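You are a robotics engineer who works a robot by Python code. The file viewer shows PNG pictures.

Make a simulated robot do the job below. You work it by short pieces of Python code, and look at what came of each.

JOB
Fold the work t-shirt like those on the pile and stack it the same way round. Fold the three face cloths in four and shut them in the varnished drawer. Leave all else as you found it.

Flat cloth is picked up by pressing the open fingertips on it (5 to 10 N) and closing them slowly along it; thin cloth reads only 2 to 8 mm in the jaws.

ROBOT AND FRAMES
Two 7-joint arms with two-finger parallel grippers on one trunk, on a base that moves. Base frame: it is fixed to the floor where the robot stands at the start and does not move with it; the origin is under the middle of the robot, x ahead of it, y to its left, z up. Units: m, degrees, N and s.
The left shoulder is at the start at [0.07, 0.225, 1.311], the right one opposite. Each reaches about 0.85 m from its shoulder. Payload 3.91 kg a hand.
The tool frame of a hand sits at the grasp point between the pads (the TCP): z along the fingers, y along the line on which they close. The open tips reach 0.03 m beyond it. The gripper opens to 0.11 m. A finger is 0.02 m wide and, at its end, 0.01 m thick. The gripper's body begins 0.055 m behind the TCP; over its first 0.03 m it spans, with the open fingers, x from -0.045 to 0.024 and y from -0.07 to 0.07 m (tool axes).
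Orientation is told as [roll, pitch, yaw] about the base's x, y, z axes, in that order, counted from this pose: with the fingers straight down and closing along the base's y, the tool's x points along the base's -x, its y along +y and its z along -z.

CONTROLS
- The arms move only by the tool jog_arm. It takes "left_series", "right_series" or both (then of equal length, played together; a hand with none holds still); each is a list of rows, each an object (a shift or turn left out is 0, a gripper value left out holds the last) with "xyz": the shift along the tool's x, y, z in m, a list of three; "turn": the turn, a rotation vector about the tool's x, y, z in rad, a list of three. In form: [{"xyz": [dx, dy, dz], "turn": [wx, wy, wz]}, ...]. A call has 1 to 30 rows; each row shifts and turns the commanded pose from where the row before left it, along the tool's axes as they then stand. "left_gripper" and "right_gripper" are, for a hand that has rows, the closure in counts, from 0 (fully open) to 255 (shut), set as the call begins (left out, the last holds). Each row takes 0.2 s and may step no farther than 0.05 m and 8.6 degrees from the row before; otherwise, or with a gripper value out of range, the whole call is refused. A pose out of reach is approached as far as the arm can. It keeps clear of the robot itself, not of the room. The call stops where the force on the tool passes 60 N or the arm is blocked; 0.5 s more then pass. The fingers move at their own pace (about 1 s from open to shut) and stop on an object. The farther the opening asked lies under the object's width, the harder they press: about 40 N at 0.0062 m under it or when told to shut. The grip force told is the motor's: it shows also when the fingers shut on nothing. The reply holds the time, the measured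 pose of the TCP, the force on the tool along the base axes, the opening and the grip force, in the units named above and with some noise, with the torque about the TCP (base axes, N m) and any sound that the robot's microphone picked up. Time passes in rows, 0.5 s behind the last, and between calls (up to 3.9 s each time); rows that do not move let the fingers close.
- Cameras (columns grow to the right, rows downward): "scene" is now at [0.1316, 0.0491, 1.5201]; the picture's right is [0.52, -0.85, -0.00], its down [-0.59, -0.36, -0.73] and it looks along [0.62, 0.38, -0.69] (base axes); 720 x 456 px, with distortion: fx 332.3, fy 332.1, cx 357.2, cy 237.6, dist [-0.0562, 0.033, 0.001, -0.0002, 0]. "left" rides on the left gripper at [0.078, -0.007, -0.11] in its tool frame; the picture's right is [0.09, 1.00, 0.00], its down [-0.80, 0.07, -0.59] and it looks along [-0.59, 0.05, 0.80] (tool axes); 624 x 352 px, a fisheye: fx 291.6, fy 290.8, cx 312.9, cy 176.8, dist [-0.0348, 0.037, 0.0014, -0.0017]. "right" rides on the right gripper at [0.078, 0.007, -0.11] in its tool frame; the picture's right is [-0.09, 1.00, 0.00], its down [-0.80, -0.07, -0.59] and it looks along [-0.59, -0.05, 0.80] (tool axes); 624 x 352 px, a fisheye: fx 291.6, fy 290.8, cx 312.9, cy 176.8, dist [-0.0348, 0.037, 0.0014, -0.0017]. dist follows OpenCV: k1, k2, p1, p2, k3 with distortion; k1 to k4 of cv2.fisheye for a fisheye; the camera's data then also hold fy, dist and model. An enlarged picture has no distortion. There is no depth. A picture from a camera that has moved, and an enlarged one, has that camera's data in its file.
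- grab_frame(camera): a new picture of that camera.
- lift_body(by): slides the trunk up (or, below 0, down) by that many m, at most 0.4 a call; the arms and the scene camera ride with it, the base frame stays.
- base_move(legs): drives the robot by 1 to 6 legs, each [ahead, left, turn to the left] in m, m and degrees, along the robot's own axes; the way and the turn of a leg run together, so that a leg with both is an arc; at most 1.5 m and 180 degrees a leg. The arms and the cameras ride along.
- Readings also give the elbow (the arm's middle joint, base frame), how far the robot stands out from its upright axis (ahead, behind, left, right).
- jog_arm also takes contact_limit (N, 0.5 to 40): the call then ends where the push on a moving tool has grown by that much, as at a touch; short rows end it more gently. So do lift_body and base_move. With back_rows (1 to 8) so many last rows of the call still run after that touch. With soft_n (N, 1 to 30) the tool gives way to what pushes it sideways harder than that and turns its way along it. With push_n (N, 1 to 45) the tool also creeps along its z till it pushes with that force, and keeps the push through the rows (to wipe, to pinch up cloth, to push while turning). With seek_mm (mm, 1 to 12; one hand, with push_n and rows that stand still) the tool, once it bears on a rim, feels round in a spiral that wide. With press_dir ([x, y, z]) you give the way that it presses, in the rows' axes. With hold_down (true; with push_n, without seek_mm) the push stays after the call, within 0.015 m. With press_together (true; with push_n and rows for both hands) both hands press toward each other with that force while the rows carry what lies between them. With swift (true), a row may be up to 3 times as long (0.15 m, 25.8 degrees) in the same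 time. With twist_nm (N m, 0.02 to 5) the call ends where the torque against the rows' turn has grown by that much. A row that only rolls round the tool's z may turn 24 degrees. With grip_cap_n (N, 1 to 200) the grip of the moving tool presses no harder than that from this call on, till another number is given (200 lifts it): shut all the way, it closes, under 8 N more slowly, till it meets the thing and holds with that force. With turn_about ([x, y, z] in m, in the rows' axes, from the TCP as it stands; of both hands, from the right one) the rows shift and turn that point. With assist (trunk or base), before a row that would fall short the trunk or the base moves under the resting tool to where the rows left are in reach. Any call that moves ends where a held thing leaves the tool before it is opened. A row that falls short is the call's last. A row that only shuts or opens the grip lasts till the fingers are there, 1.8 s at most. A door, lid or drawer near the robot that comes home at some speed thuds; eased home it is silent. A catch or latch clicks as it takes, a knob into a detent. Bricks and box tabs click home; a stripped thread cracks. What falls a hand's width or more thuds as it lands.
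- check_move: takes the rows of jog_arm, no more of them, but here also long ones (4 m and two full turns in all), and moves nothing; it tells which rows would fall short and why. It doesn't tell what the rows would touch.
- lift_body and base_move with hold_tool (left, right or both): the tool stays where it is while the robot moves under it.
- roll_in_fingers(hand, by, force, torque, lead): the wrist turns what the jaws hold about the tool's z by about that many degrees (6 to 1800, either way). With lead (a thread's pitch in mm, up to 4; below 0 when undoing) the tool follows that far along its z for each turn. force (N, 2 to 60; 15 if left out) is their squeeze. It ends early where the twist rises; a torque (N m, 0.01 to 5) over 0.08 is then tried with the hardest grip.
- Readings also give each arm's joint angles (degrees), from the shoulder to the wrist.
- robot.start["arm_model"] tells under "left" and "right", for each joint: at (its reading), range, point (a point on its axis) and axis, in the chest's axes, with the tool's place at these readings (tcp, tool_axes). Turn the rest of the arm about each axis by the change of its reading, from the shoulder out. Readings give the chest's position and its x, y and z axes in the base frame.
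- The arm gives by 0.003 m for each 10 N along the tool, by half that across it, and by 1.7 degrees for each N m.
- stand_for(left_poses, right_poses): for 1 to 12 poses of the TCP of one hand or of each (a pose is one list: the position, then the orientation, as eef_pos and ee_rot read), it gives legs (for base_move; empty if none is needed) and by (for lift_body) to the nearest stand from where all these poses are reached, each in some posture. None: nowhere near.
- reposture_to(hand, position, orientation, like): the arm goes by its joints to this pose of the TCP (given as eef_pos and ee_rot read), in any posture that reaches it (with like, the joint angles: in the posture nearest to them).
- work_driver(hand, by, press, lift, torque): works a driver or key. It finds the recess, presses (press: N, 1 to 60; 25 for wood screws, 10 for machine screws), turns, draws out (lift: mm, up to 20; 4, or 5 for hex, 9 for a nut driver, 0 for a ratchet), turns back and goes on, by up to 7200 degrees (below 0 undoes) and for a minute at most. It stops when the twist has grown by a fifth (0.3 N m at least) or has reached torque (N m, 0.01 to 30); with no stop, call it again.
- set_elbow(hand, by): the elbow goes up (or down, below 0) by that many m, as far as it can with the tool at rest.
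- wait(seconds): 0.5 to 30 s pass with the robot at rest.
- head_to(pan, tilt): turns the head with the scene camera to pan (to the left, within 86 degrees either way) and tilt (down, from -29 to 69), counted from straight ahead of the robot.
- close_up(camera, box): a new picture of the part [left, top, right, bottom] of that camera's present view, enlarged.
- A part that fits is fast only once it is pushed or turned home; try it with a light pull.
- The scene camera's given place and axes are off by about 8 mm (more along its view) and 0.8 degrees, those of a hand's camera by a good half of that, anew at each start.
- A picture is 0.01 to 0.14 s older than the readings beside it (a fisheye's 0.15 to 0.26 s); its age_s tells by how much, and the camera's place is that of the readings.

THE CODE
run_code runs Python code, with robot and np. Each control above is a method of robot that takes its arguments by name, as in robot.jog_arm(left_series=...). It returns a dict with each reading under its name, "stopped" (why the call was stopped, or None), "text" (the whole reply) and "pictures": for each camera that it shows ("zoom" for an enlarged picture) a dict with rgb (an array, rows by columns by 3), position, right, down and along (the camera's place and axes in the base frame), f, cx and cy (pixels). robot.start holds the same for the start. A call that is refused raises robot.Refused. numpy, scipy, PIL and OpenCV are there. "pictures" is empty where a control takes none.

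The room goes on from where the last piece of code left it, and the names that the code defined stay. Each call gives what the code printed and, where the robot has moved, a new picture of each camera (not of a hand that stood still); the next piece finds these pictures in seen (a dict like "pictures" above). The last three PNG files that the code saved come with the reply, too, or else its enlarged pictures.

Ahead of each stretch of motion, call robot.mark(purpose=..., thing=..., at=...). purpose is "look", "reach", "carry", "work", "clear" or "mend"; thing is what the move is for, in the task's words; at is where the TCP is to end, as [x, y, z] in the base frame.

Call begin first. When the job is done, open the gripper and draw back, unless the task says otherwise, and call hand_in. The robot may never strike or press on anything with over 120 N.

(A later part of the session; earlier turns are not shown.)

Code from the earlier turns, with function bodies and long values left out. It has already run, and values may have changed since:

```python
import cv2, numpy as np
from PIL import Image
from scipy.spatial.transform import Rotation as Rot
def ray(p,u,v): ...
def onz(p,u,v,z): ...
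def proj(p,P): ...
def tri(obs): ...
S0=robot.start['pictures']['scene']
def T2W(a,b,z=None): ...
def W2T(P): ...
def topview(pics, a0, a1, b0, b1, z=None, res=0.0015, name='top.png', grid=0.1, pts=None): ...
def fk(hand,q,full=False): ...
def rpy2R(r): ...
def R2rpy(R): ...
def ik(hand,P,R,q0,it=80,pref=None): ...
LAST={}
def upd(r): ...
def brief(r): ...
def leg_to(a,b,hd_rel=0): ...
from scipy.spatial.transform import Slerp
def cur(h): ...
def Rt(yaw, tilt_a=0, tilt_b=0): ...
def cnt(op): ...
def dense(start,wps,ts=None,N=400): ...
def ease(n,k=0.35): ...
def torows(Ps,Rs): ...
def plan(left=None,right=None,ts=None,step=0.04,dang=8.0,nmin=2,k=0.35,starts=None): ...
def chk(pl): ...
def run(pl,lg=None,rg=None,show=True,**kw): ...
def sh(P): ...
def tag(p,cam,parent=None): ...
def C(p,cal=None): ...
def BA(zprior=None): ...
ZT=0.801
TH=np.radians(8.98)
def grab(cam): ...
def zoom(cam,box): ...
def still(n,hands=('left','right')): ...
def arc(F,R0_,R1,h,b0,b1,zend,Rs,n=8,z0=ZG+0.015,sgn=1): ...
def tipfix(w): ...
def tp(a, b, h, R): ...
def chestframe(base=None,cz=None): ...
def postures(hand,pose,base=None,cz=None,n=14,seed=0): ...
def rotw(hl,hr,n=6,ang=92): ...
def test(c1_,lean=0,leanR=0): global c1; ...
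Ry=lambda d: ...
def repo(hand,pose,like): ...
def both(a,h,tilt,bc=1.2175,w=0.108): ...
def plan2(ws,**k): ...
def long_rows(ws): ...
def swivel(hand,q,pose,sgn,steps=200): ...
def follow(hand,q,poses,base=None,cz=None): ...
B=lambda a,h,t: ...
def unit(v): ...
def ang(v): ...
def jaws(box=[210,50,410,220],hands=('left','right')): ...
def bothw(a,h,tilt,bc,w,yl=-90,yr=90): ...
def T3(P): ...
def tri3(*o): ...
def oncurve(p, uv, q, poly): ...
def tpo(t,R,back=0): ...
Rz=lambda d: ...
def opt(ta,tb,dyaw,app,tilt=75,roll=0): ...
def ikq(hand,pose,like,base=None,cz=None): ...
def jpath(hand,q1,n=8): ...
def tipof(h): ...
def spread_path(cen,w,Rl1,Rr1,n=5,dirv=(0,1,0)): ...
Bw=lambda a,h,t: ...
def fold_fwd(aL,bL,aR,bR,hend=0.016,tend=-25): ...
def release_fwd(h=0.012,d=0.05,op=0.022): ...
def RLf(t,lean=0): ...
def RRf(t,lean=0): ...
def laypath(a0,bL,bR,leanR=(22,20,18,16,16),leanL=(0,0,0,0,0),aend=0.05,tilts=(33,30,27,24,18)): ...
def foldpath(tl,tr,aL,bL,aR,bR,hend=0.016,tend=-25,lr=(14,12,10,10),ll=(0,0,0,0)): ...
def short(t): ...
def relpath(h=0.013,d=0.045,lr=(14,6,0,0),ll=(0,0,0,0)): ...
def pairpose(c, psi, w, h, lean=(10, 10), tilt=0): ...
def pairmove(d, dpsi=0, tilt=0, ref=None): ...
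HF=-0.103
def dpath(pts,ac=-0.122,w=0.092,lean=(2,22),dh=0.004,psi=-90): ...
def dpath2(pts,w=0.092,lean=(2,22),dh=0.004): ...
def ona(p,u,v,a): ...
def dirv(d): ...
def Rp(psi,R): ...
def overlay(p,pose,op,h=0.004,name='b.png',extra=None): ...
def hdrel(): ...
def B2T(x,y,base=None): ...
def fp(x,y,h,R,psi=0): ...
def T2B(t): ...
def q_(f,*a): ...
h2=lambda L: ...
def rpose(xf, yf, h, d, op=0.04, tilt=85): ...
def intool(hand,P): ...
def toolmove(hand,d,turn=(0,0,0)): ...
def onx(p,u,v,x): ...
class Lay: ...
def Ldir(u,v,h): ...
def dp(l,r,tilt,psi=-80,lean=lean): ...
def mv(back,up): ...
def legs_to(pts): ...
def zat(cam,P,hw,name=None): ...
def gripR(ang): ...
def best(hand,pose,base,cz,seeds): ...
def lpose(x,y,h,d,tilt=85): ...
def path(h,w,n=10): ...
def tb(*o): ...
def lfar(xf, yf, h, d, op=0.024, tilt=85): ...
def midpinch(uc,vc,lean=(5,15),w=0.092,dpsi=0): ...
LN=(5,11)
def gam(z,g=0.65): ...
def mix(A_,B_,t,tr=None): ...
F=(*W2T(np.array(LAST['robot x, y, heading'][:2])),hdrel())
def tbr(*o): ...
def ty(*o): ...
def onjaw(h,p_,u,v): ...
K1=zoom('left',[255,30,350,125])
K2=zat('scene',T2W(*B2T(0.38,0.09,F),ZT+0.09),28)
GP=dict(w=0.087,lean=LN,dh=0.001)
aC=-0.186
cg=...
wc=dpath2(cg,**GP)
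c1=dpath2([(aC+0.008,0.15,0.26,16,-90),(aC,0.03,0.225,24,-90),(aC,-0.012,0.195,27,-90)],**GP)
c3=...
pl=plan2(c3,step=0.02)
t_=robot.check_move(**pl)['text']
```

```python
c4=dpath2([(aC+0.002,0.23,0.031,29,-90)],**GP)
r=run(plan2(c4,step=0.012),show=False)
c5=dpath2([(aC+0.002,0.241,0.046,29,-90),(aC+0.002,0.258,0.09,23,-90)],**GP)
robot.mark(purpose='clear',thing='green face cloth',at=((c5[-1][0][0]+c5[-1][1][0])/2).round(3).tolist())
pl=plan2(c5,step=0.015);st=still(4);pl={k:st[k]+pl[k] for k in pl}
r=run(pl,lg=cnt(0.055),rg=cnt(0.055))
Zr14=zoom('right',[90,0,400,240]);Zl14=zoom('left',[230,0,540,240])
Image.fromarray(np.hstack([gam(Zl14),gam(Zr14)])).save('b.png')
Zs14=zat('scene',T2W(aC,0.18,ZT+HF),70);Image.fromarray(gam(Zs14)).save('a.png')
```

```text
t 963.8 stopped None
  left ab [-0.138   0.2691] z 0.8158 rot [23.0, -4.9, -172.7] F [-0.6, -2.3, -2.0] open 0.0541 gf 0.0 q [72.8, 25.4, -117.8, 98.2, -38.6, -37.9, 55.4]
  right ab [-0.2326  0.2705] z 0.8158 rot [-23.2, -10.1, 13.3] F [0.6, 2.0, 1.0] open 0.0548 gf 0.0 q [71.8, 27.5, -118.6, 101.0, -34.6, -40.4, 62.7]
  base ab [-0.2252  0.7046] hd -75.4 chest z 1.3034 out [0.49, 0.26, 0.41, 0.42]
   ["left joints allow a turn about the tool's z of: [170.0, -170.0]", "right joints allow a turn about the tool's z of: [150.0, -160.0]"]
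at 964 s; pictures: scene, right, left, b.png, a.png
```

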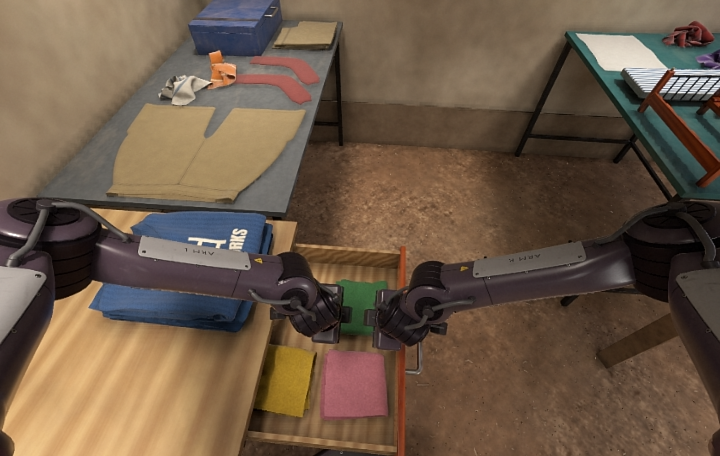

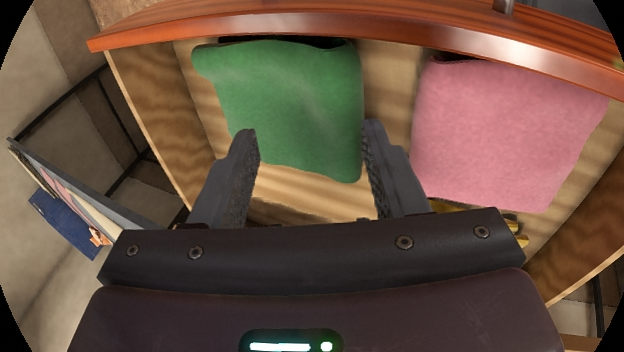

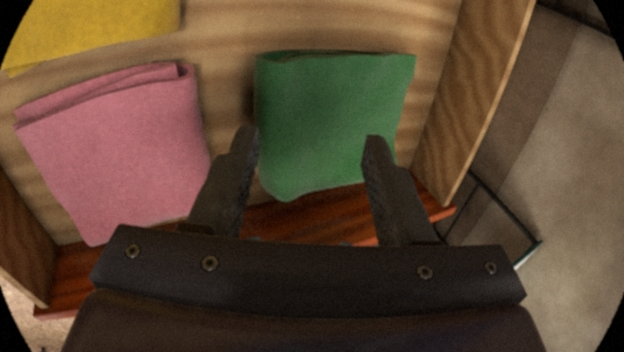

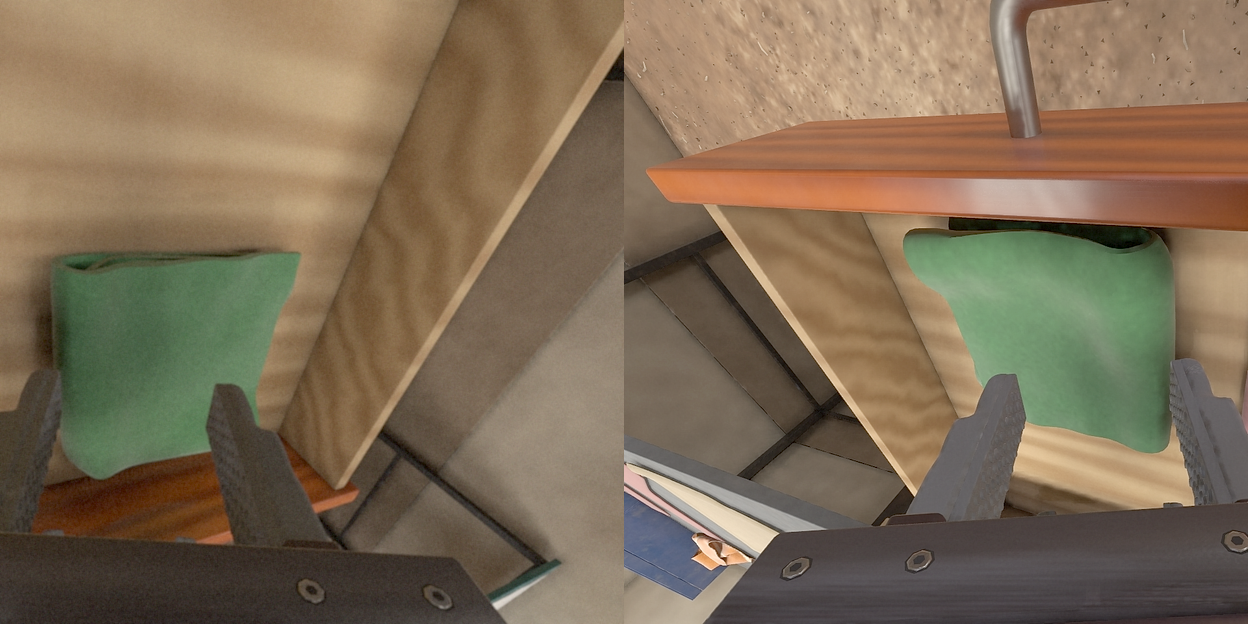

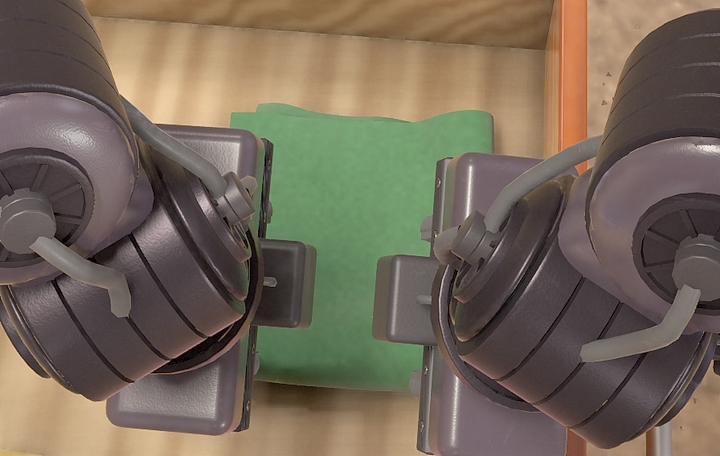

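```python
P_=tri3((Zl14,100,478),(Zr14,1140-624,248));print('H',P_[2]-ZT-HF)
Sx=grab('scene');Hr=grab('right')
Zb=zoom('scene',[385,295,450,390]);im=np.ascontiguousarray(Zb['rgb']).copy()
for b_ in(0.21,0.281,0.35): cv2.circle(im,tuple(proj(Zb,T2W(-0.333,b_,ZT-0.070))[0].round().astype(int)),4,(255,0,0),1)
Image.fromarray(im).save('a.png')
for yaw in(90,-90):
  for tl_ in(72,60):
    RHh=Rt(yaw,tilt_a=tl_)
    for cz in(1.30,1.22):
        print(yaw,tl_,cz,[best('right',(T2W(a_,0.281,ZT-0.07)-RHh[:,2]*0.014,RHh),(*W2T(np.array(LAST['robot x, y, heading'][:2])),hdrel()),cz,[[70,30,-120,80,0,30,-30],[70,30,-120,80,0,30,140]]) for a_ in(-0.39,-0.333,-0.033)])
```

```text
[-0.2534  0.2515 -0.0761] err [0.0046 0.0046]
H 0.02686628763702449
90 72 1.3 [(42, array([  36.,   41., -105.,   46.,   19.,   66.,  -42.])), (41, array([  38.,   39., -106.,   51.,   16.,   59.,  -44.])), (25, array([  38.,    2., -103.,   34.,    7.,   40.,  -44.]))]
90 72 1.22 [(39, array([  47.,   57., -108.,   72.,    8.,   57.,  -48.])), (40, array([  48.,   53., -107.,   76.,    7.,   50.,  -48.])), (39, array([  46.,   16., -103.,   64.,    4.,   25.,  -42.]))]
90 60 1.3 [(37, array([  45.,   48., -110.,   63.,    2.,   49.,  -53.])), (38, array([  46.,   45., -109.,   66.,    1.,   42.,  -52.])), (30, array([  44.,    7., -105.,   49.,   -3.,   23.,  -45.]))]
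90 60 1.22 [(37, array([  55.,   61., -110.,   82.,   -8.,   43.,  -55.])), (39, array([  54.,   57., -108.,   85.,   -7.,   36.,  -53.])), (40, array([  52.,   17., -104.,   71.,   -7.,   13.,  -40.]))]
-90 72 1.3 [(46, array([ 35.,  42., -97.,  48.,   2.,  66., 124.])), (48, array([ 36.,  40., -97.,  53.,   1.,  59., 124.])), (25, array([ 36.,   2., -92.,  34.,  -6.,  40., 123.]))]
-90 72 1.22 [(49, array([ 28.,  55., -70.,  69., -35.,  55., 101.])), (51, array([ 27.,  51., -68.,  73., -33.,  47., 104.])), (40, array([ 41.,  17., -91.,  64.,  -8.,  25., 127.]))]
-90 60 1.3 [(45, array([  42.,   49., -102.,   63.,   -7.,   49.,  120.])), (46, array([  42.,   45., -101.,   66.,   -8.,   42.,  121.])), (30, array([ 40.,   7., -92.,  48., -13.,  22., 124.]))]
-90 60 1.22 [(44, array([  51.,   62., -103.,   82.,  -13.,   43.,  121.])), (46, array([  50.,   57., -101.,   85.,  -12.,   36.,  124.])), (41, array([ 45.,  18., -91.,  71., -17.,  11., 130.]))]
at 964 s; pictures: a.png
```

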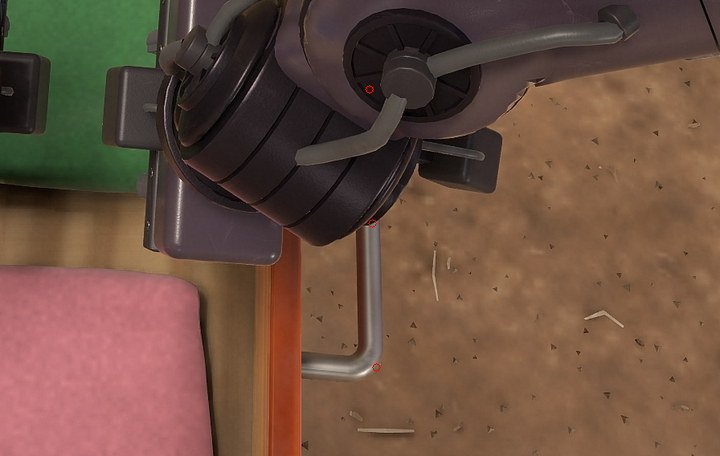

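```python
RHh=Rt(90,tilt_a=72);barP=T2W(-0.333,0.281,ZT-0.070)
gH=(barP-RHh[:,2]*0.014,RHh);preH=(gH[0]-RHh[:,2]*0.05,RHh)
sl=Slerp([0,1],Rot.from_matrix([cur('right')[1],RHh]))
r1=tp(-0.29,0.275,HF+0.155,sl(0.3).as_matrix());r2=tp(-0.385,0.281,HF+0.125,sl(0.75).as_matrix())
hd=hdrel()
wl=tp(*B2T(0.38,0.3),0.19,Rp(hd,RLf(15,5)));l1=tp(-0.115,0.285,HF+0.2,cur('left')[1]);l2=mix(l1,wl,0.7)
pl=plan(left=[l1,l2,wl],right=[r1,r2,preH],ts=[0.33,0.7,1],step=0.035);t_=robot.check_move(**pl)['text'];print(len(pl['left_series']),t_)
f_=dense(cur('right'),[r1,r2,preH],[0.33,0.7,1])
for s_ in np.linspace(0,1,11):
    P_,R_=f_[0](s_),f_[1](s_).as_matrix()
    pts=[T3(P_+R_@np.array(v))-[0,0,HF] for v in[(0,0.035,0.03),(0,-0.035,0.03),(0.024,0.07,-0.055),(0.024,-0.07,-0.055),(-0.045,0.07,-0.055),(-0.045,-0.07,-0.055),(0.09,0,-0.1)]]
    print(round(s_,1),[(round(p_[0],3),round(p_[2],3)) for p_ in pts if p_[2]<0.1])
```

```text
23 every row is in reach
0.0 [(np.float64(-0.227), np.float64(0.077))]
0.1 []
0.2 []
0.3 []
0.4 []
0.5 []
0.6 []
0.7 [(np.float64(-0.399), np.float64(0.094)), (np.float64(-0.493), np.float64(0.099))]
0.8 [(np.float64(-0.397), np.float64(0.074)), (np.float64(-0.491), np.float64(0.074)), (np.float64(-0.476), np.float64(0.082))]
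0.9 [(np.float64(-0.39), np.float64(0.045)), (np.float64(-0.484), np.float64(0.041)), (np.float64(-0.477), np.float64(0.045))]
1.0 [(np.float64(-0.376), np.float64(0.01)), (np.float64(-0.355), np.float64(0.077)), (np.float64(-0.468), np.float64(0.003)), (np.float64(-0.468), np.float64(0.003)), (np.float64(-0.489), np.float64(0.084))]
at 964 s; pictures: scene
```

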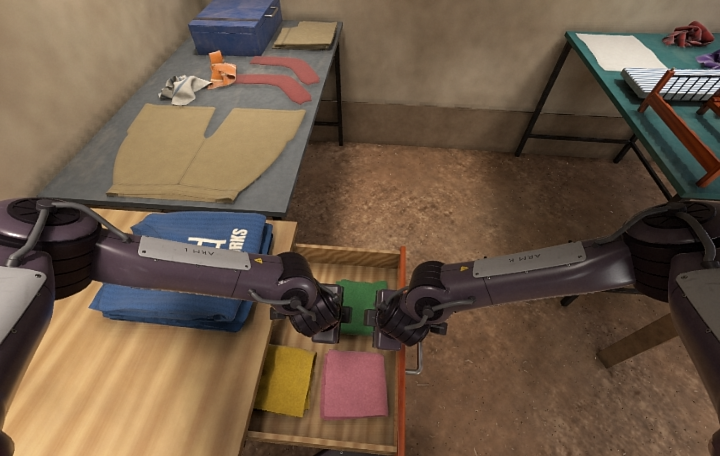

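```python
robot.mark(purpose='reach',thing='varnished drawer handle',at=gH[0].round(3).tolist())
r=run(pl,rg=cnt(0.04))
Zd=zoom('scene',[210,225,470,456]);Image.fromarray(gam(Zd,0.8)).save('a.png')
topview([Zd],-0.36,0.08,0.03,0.55,z=ZT+HF+0.015,res=0.0007,grid=0.05,name='c.png');
ZH=zoom('right',[170,0,450,260]);im=np.ascontiguousarray(ZH['rgb']).copy()
for b_ in np.linspace(0.22,0.34,7): cv2.circle(im,tuple(proj(ZH,T2W(-0.333,b_,ZT-0.070))[0].round().astype(int)),3,(0,255,0),1)
Image.fromarray(im).save('b.png')
```

```text
t 969.0 stopped None
  left ab [0.1119 0.3642] z 1.0203 rot [15.2, -4.7, -167.0] F [0.5, -0.9, 0.7] open 0.0541 gf 0.0 q [98.1, 89.5, -104.3, 134.4, -70.9, -11.2, 41.8]
  right ab [-0.3936  0.2812] z 0.7507 rot [-71.8, 0.0, 99.0] F [-2.0, 4.6, -3.0] open 0.0396 gf 0.0 q [40.3, 42.9, -113.5, 51.7, 29.4, 61.0, -34.0]
  base ab [-0.2252  0.7046] hd -75.4 chest z 1.3019 out [0.49, 0.26, 0.59, 0.49]
   ["left joints allow a turn about the tool's z of: [210.0, -130.0]", "right joints allow a turn about the tool's z of: [300.0, -180.0]"]
at 969 s; pictures: scene, right, left, a.png, c.png, b.png
```

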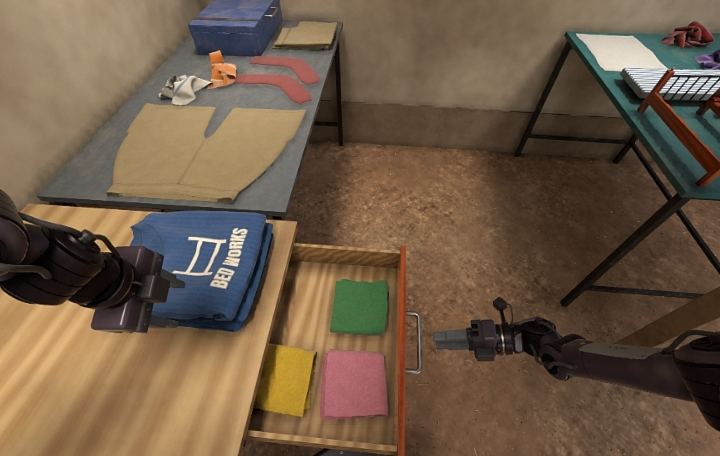

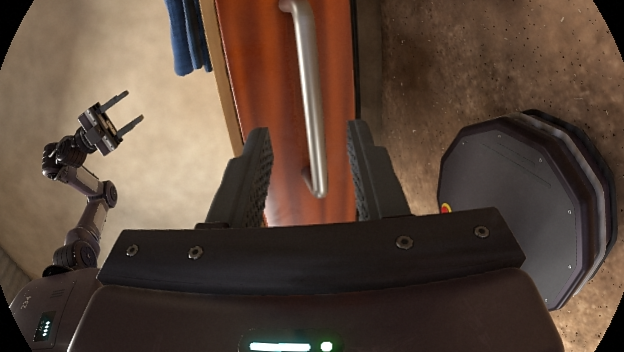

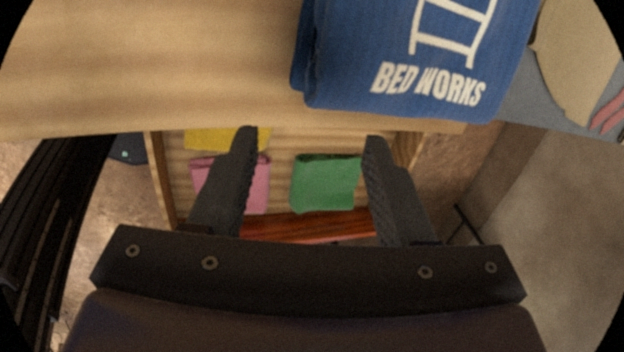

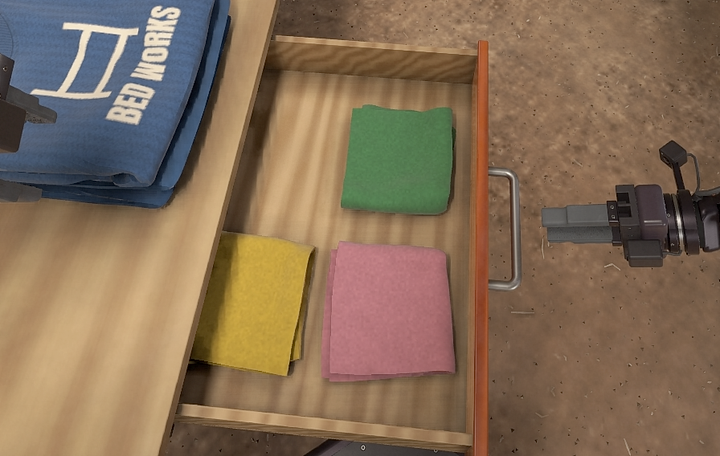

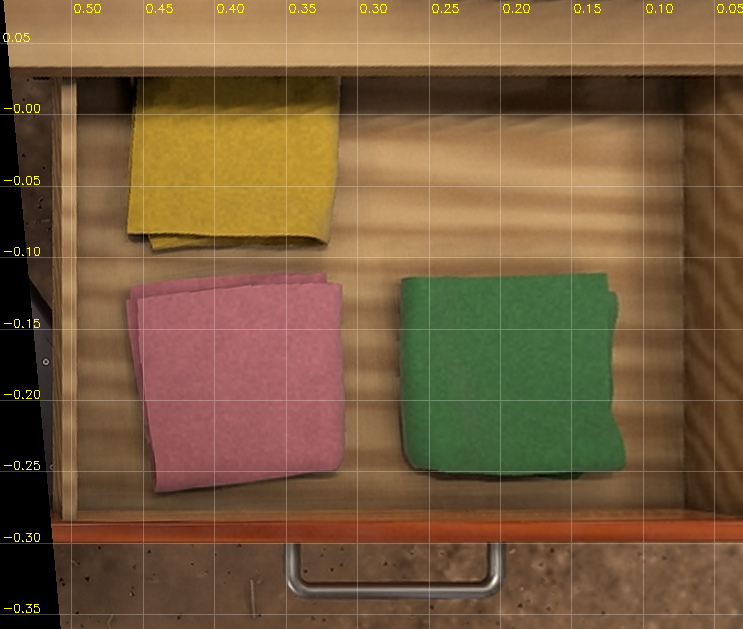

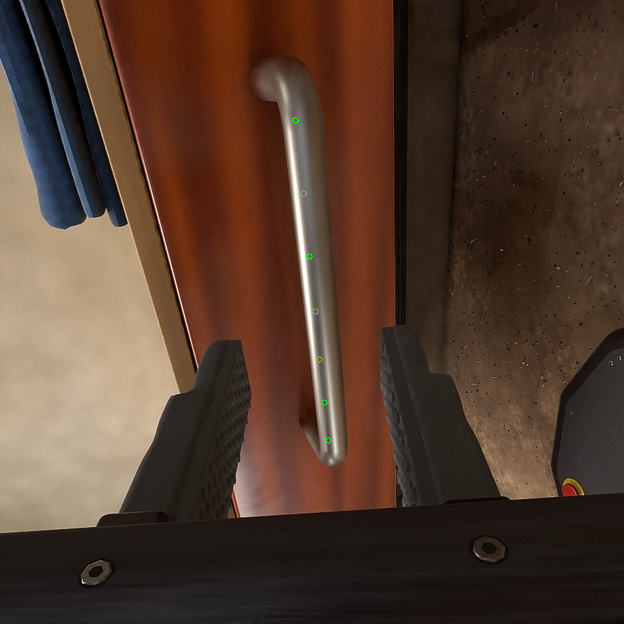

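```python
gH2=(gH[0]+RHh[:,1]*0.0012,RHh)
r=run(plan(right=[gH2],step=0.015),show=False)
r=run(still(4,('right',)),rg=255,grip_cap_n=45)
ua=Rot.from_euler('z',TH).apply([1,0,0])
if 0.007<LAST['right_opening']<0.016:
    P_,R_=cur('right');e1_=(P_+ua*0.275,R_)
    robot.mark(purpose='work',thing='varnished drawer',at=(P_+ua*0.30).round(3).tolist())
    pl=plan(right=[e1_],step=0.022);t_=robot.check_move(**pl)['text'];print(len(pl['right_series']),t_)
    if 'every row' in t_: r=run(pl,soft_n=12)
```

```text
t 972.2 stopped None
  left ab [0.1115 0.3639] z 1.0203 rot [15.1, -4.7, -167.0] F [-0.1, -0.3, 0.4] open 0.0541 gf 0.0 q [98.1, 89.5, -104.2, 134.5, -71.0, -11.2, 41.9]
  right ab [-0.3478  0.2803] z 0.7333 rot [-72.1, 0.1, 99.0] F [-3.7, 5.5, -7.5] open 0.0116 gf 39.9 q [38.8, 36.9, -112.6, 48.9, 27.9, 57.8, -35.0]
  base ab [-0.2252  0.7046] hd -75.4 chest z 1.3018 out [0.5, 0.26, 0.59, 0.46]
   ["right joints allow a turn about the tool's z of: [290.0, -180.0]"]
17 every row is in reach
t 976.0 stopped None
  left ab [0.1126 0.3643] z 1.0199 rot [15.2, -4.8, -167.0] F [-0.4, -0.4, 0.2] open 0.0541 gf 0.2 q [98.1, 89.4, -104.3, 134.4, -70.9, -11.2, 41.9]
  right ab [-0.0741  0.281 ] z 0.7333 rot [-72.0, 0.1, 99.3] F [-9.7, 7.0, -3.2] open 0.0116 gf 39.8 q [39.6, 6.2, -110.0, 38.5, 16.0, 39.2, -36.8]
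  base ab [-0.2252  0.7046] hd -75.4 chest z 1.3018 out [0.53, 0.26, 0.59, 0.32]
   ["right joints allow a turn about the tool's z of: [280.0, -170.0]"]
at 976 s; pictures: scene, right
```

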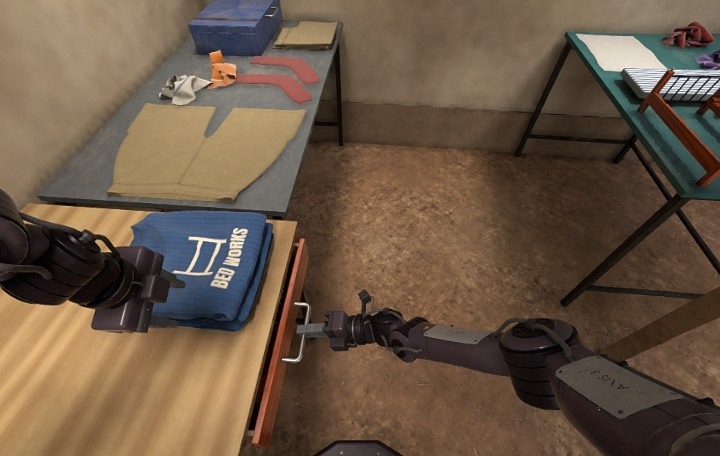

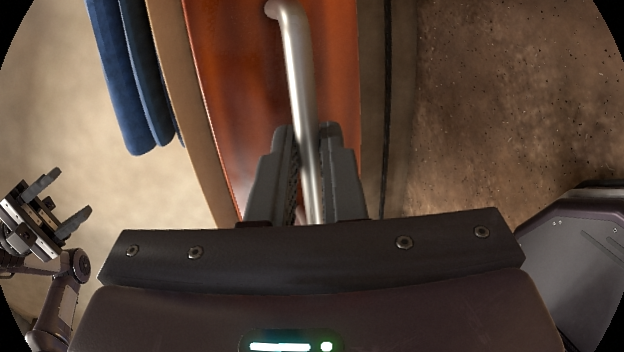

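```python
P_,R_=cur('right');d_=(R_.T@ua)
pl={'right_series':[dict(xyz=(d_*s_).round(5).tolist()) for s_ in[0.005]*4+[0.003]*6]}
r=run(pl,contact_limit=12)
print(r['text'][-400:])
Zd=zoom('scene',[225,215,400,456]);Image.fromarray(gam(Zd,0.8)).save('a.png')
```

```text
t 978.5 stopped stopped in row 10 (right hand): the force on the tool changed by as much as was asked; the commanded pose now lies on the row's line, as far along as the tool got
  left ab [0.1129 0.3647] z 1.0198 rot [15.1, -4.8, -167.0] F [0.1, -1.8, -0.6] open 0.0541 gf 0.0 q [98.0, 89.4, -104.3, 134.5, -70.9, -11.2, 42.0]
  right ab [-0.0477  0.2811] z 0.7333 rot [-71.9, 0.0, 99.4] F [-5.5, 7.7, -2.7] open 0.0116 gf 40.2 q [38.8, 1.3, -109.0, 33.3, 14.4, 39.6, -37.1]
  base ab [-0.2249  0.7045] hd -75.4 chest z 1.3018 out [0.53, 0.26, 0.59, 0.29]
   ["right joints allow a turn about the tool's z of: [270.0, -110.0]", 'heard: thud', "stopped in row 10 (right hand): the force on the tool changed by as much as was asked; the commanded pose now lies on the row's line, as far along as the tool got"]
ng: [0.4338, 1.0093, -75.4]
stands out: [0.53, 0.26, 0.59, 0.29]
chest position: [0.4347, 1.0035, 1.3018]
chest axes: [[0.2524, -0.9676, -0.0027], [0.9676, 0.2524, -0.0012], [0.0018, -0.0023, 1.0]]
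head pan, tilt: [0.1, 51.9]
heard: thud
stopped in row 10 (right hand): the force on the tool changed by as much as was asked; the commanded pose now lies on the row's line, as far along as the tool got
at 979 s; pictures: scene, right, a.png
```

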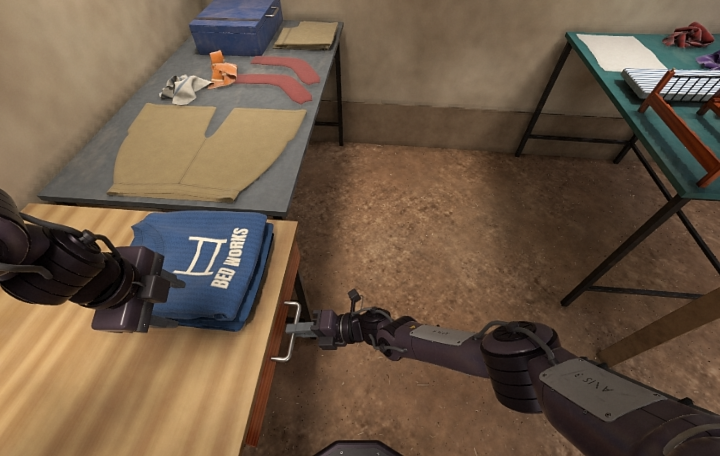

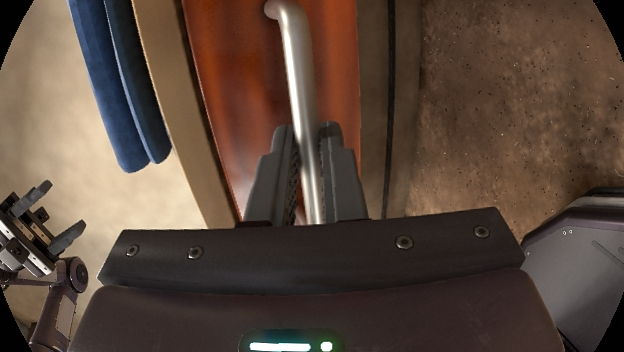

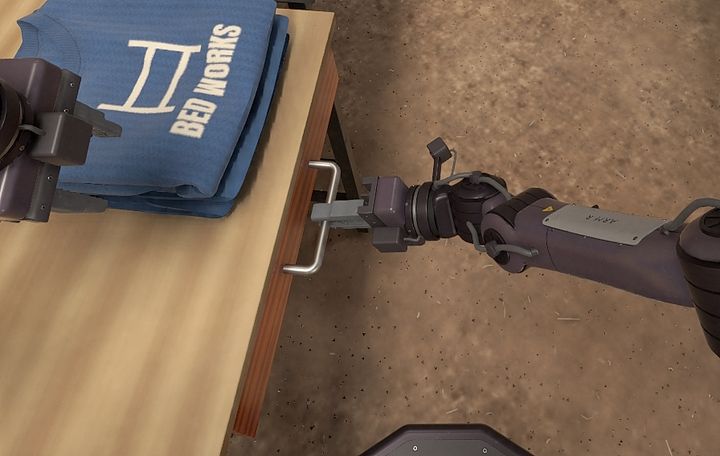

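```python
P_,R_=cur('right')
b1=(P_-R_[:,2]*0.07,R_);b2=(T2W(-0.27,0.30,0.86),R_)
wl=tp(*B2T(0.27,0.42),0.22,cur('left')[1])
robot.mark(purpose='clear',thing='varnished drawer handle',at=b2[0].round(3).tolist())
pl=plan(left=[mix(cur('left'),wl,0.35),wl],right=[b1,b2],ts=[0.35,1],step=0.03);st=still(3);pl={k:st[k]+pl[k] for k in pl}
t_=robot.check_move(**pl)['text'];print(len(pl['left_series']),t_)
if 'every row' in t_:
    r=run(pl,rg=cnt(0.045),grip_cap_n=200)
    Zp=zoom('scene',[70,190,330,355]);Image.fromarray(gam(Zp,0.8)).save('a.png')
    Image.fromarray(np.hstack([topview([S0],-0.05,0.9,-1.45,0.5,res=0.002,name=None,grid=0),]) ).save('b.png')
    Sf=grab('scene');Image.fromarray(topview([Sf],-0.05,0.9,-1.45,0.5,res=0.002,name=None,grid=0)).save('c.png')
```

```text
15 every row is in reach
t 983.2 stopped None
  left ab [0.2201 0.4844] z 1.0505 rot [15.2, -4.8, -167.0] F [-0.9, -1.8, -2.2] open 0.0541 gf 0.1 q [83.4, 127.5, -85.6, 138.3, -70.5, 4.0, 10.9]
  right ab [-0.2703  0.3012] z 0.8609 rot [-72.1, 0.2, 99.0] F [-1.3, 4.8, -3.2] open 0.0446 gf 0.0 q [58.4, 52.2, -118.5, 91.3, 13.0, 35.7, -42.3]
  base ab [-0.2252  0.7046] hd -75.4 chest z 1.3025 out [0.49, 0.26, 0.54, 0.53]
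   ["left joints allow a turn about the tool's z of: [180.0, -160.0]", "right joints allow a turn about the tool's z of: [270.0, -140.0]"]
at 983 s; pictures: scene, right, left, a.png, b.png, c.png
```

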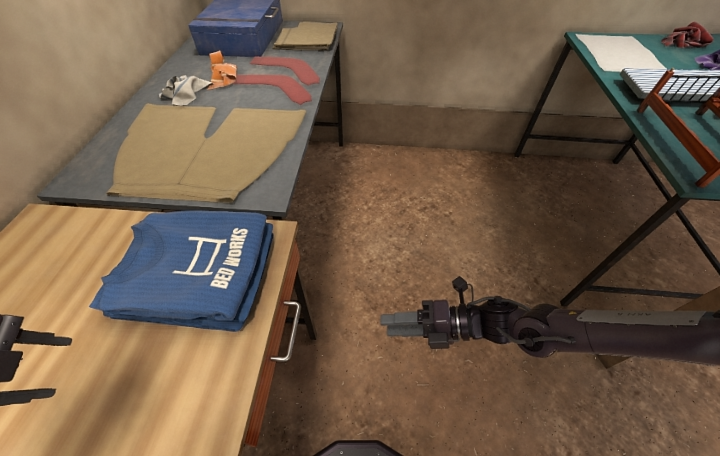

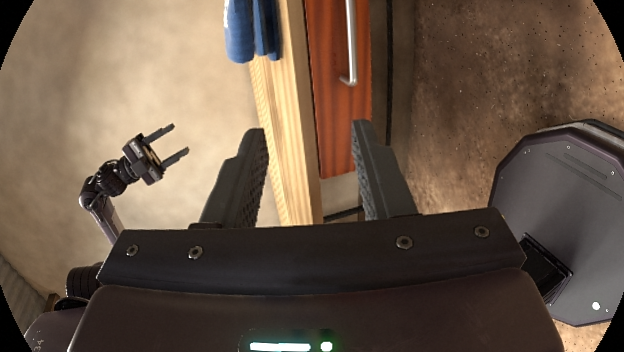

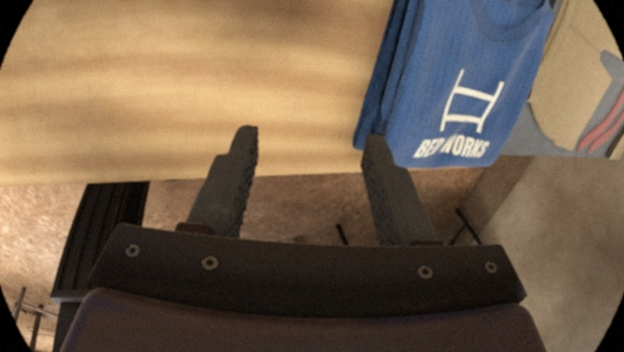

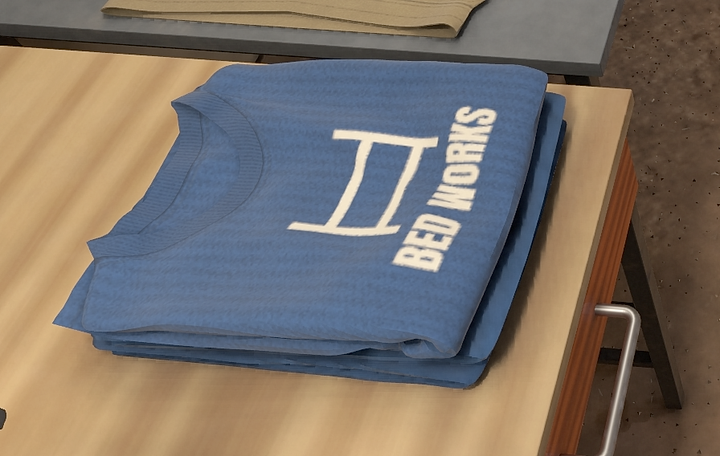

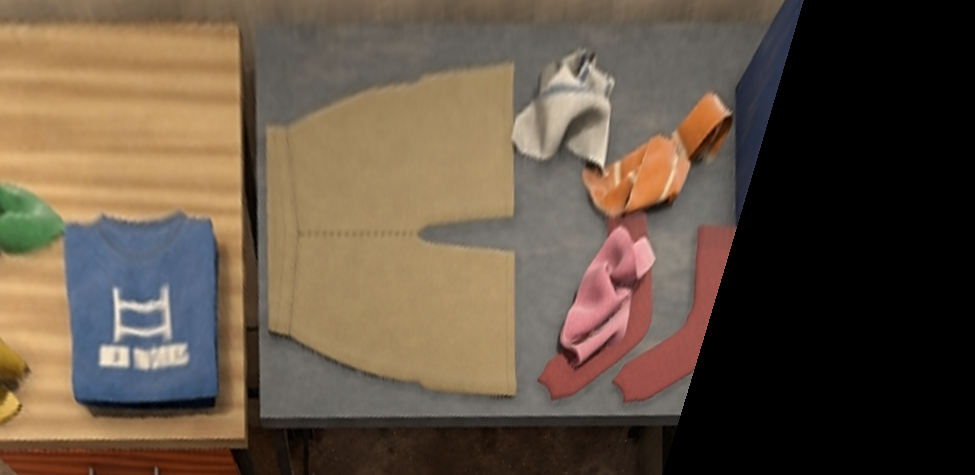

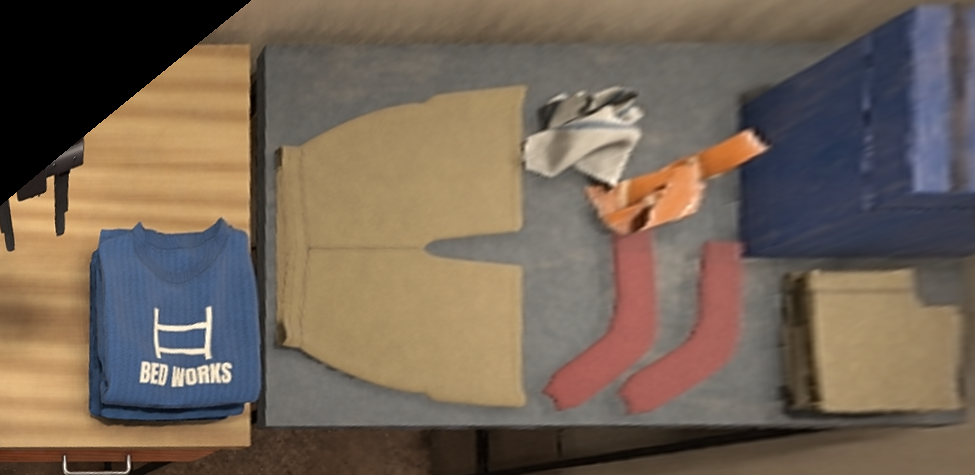

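Request:
hand_in()

```text
Handed in.
```

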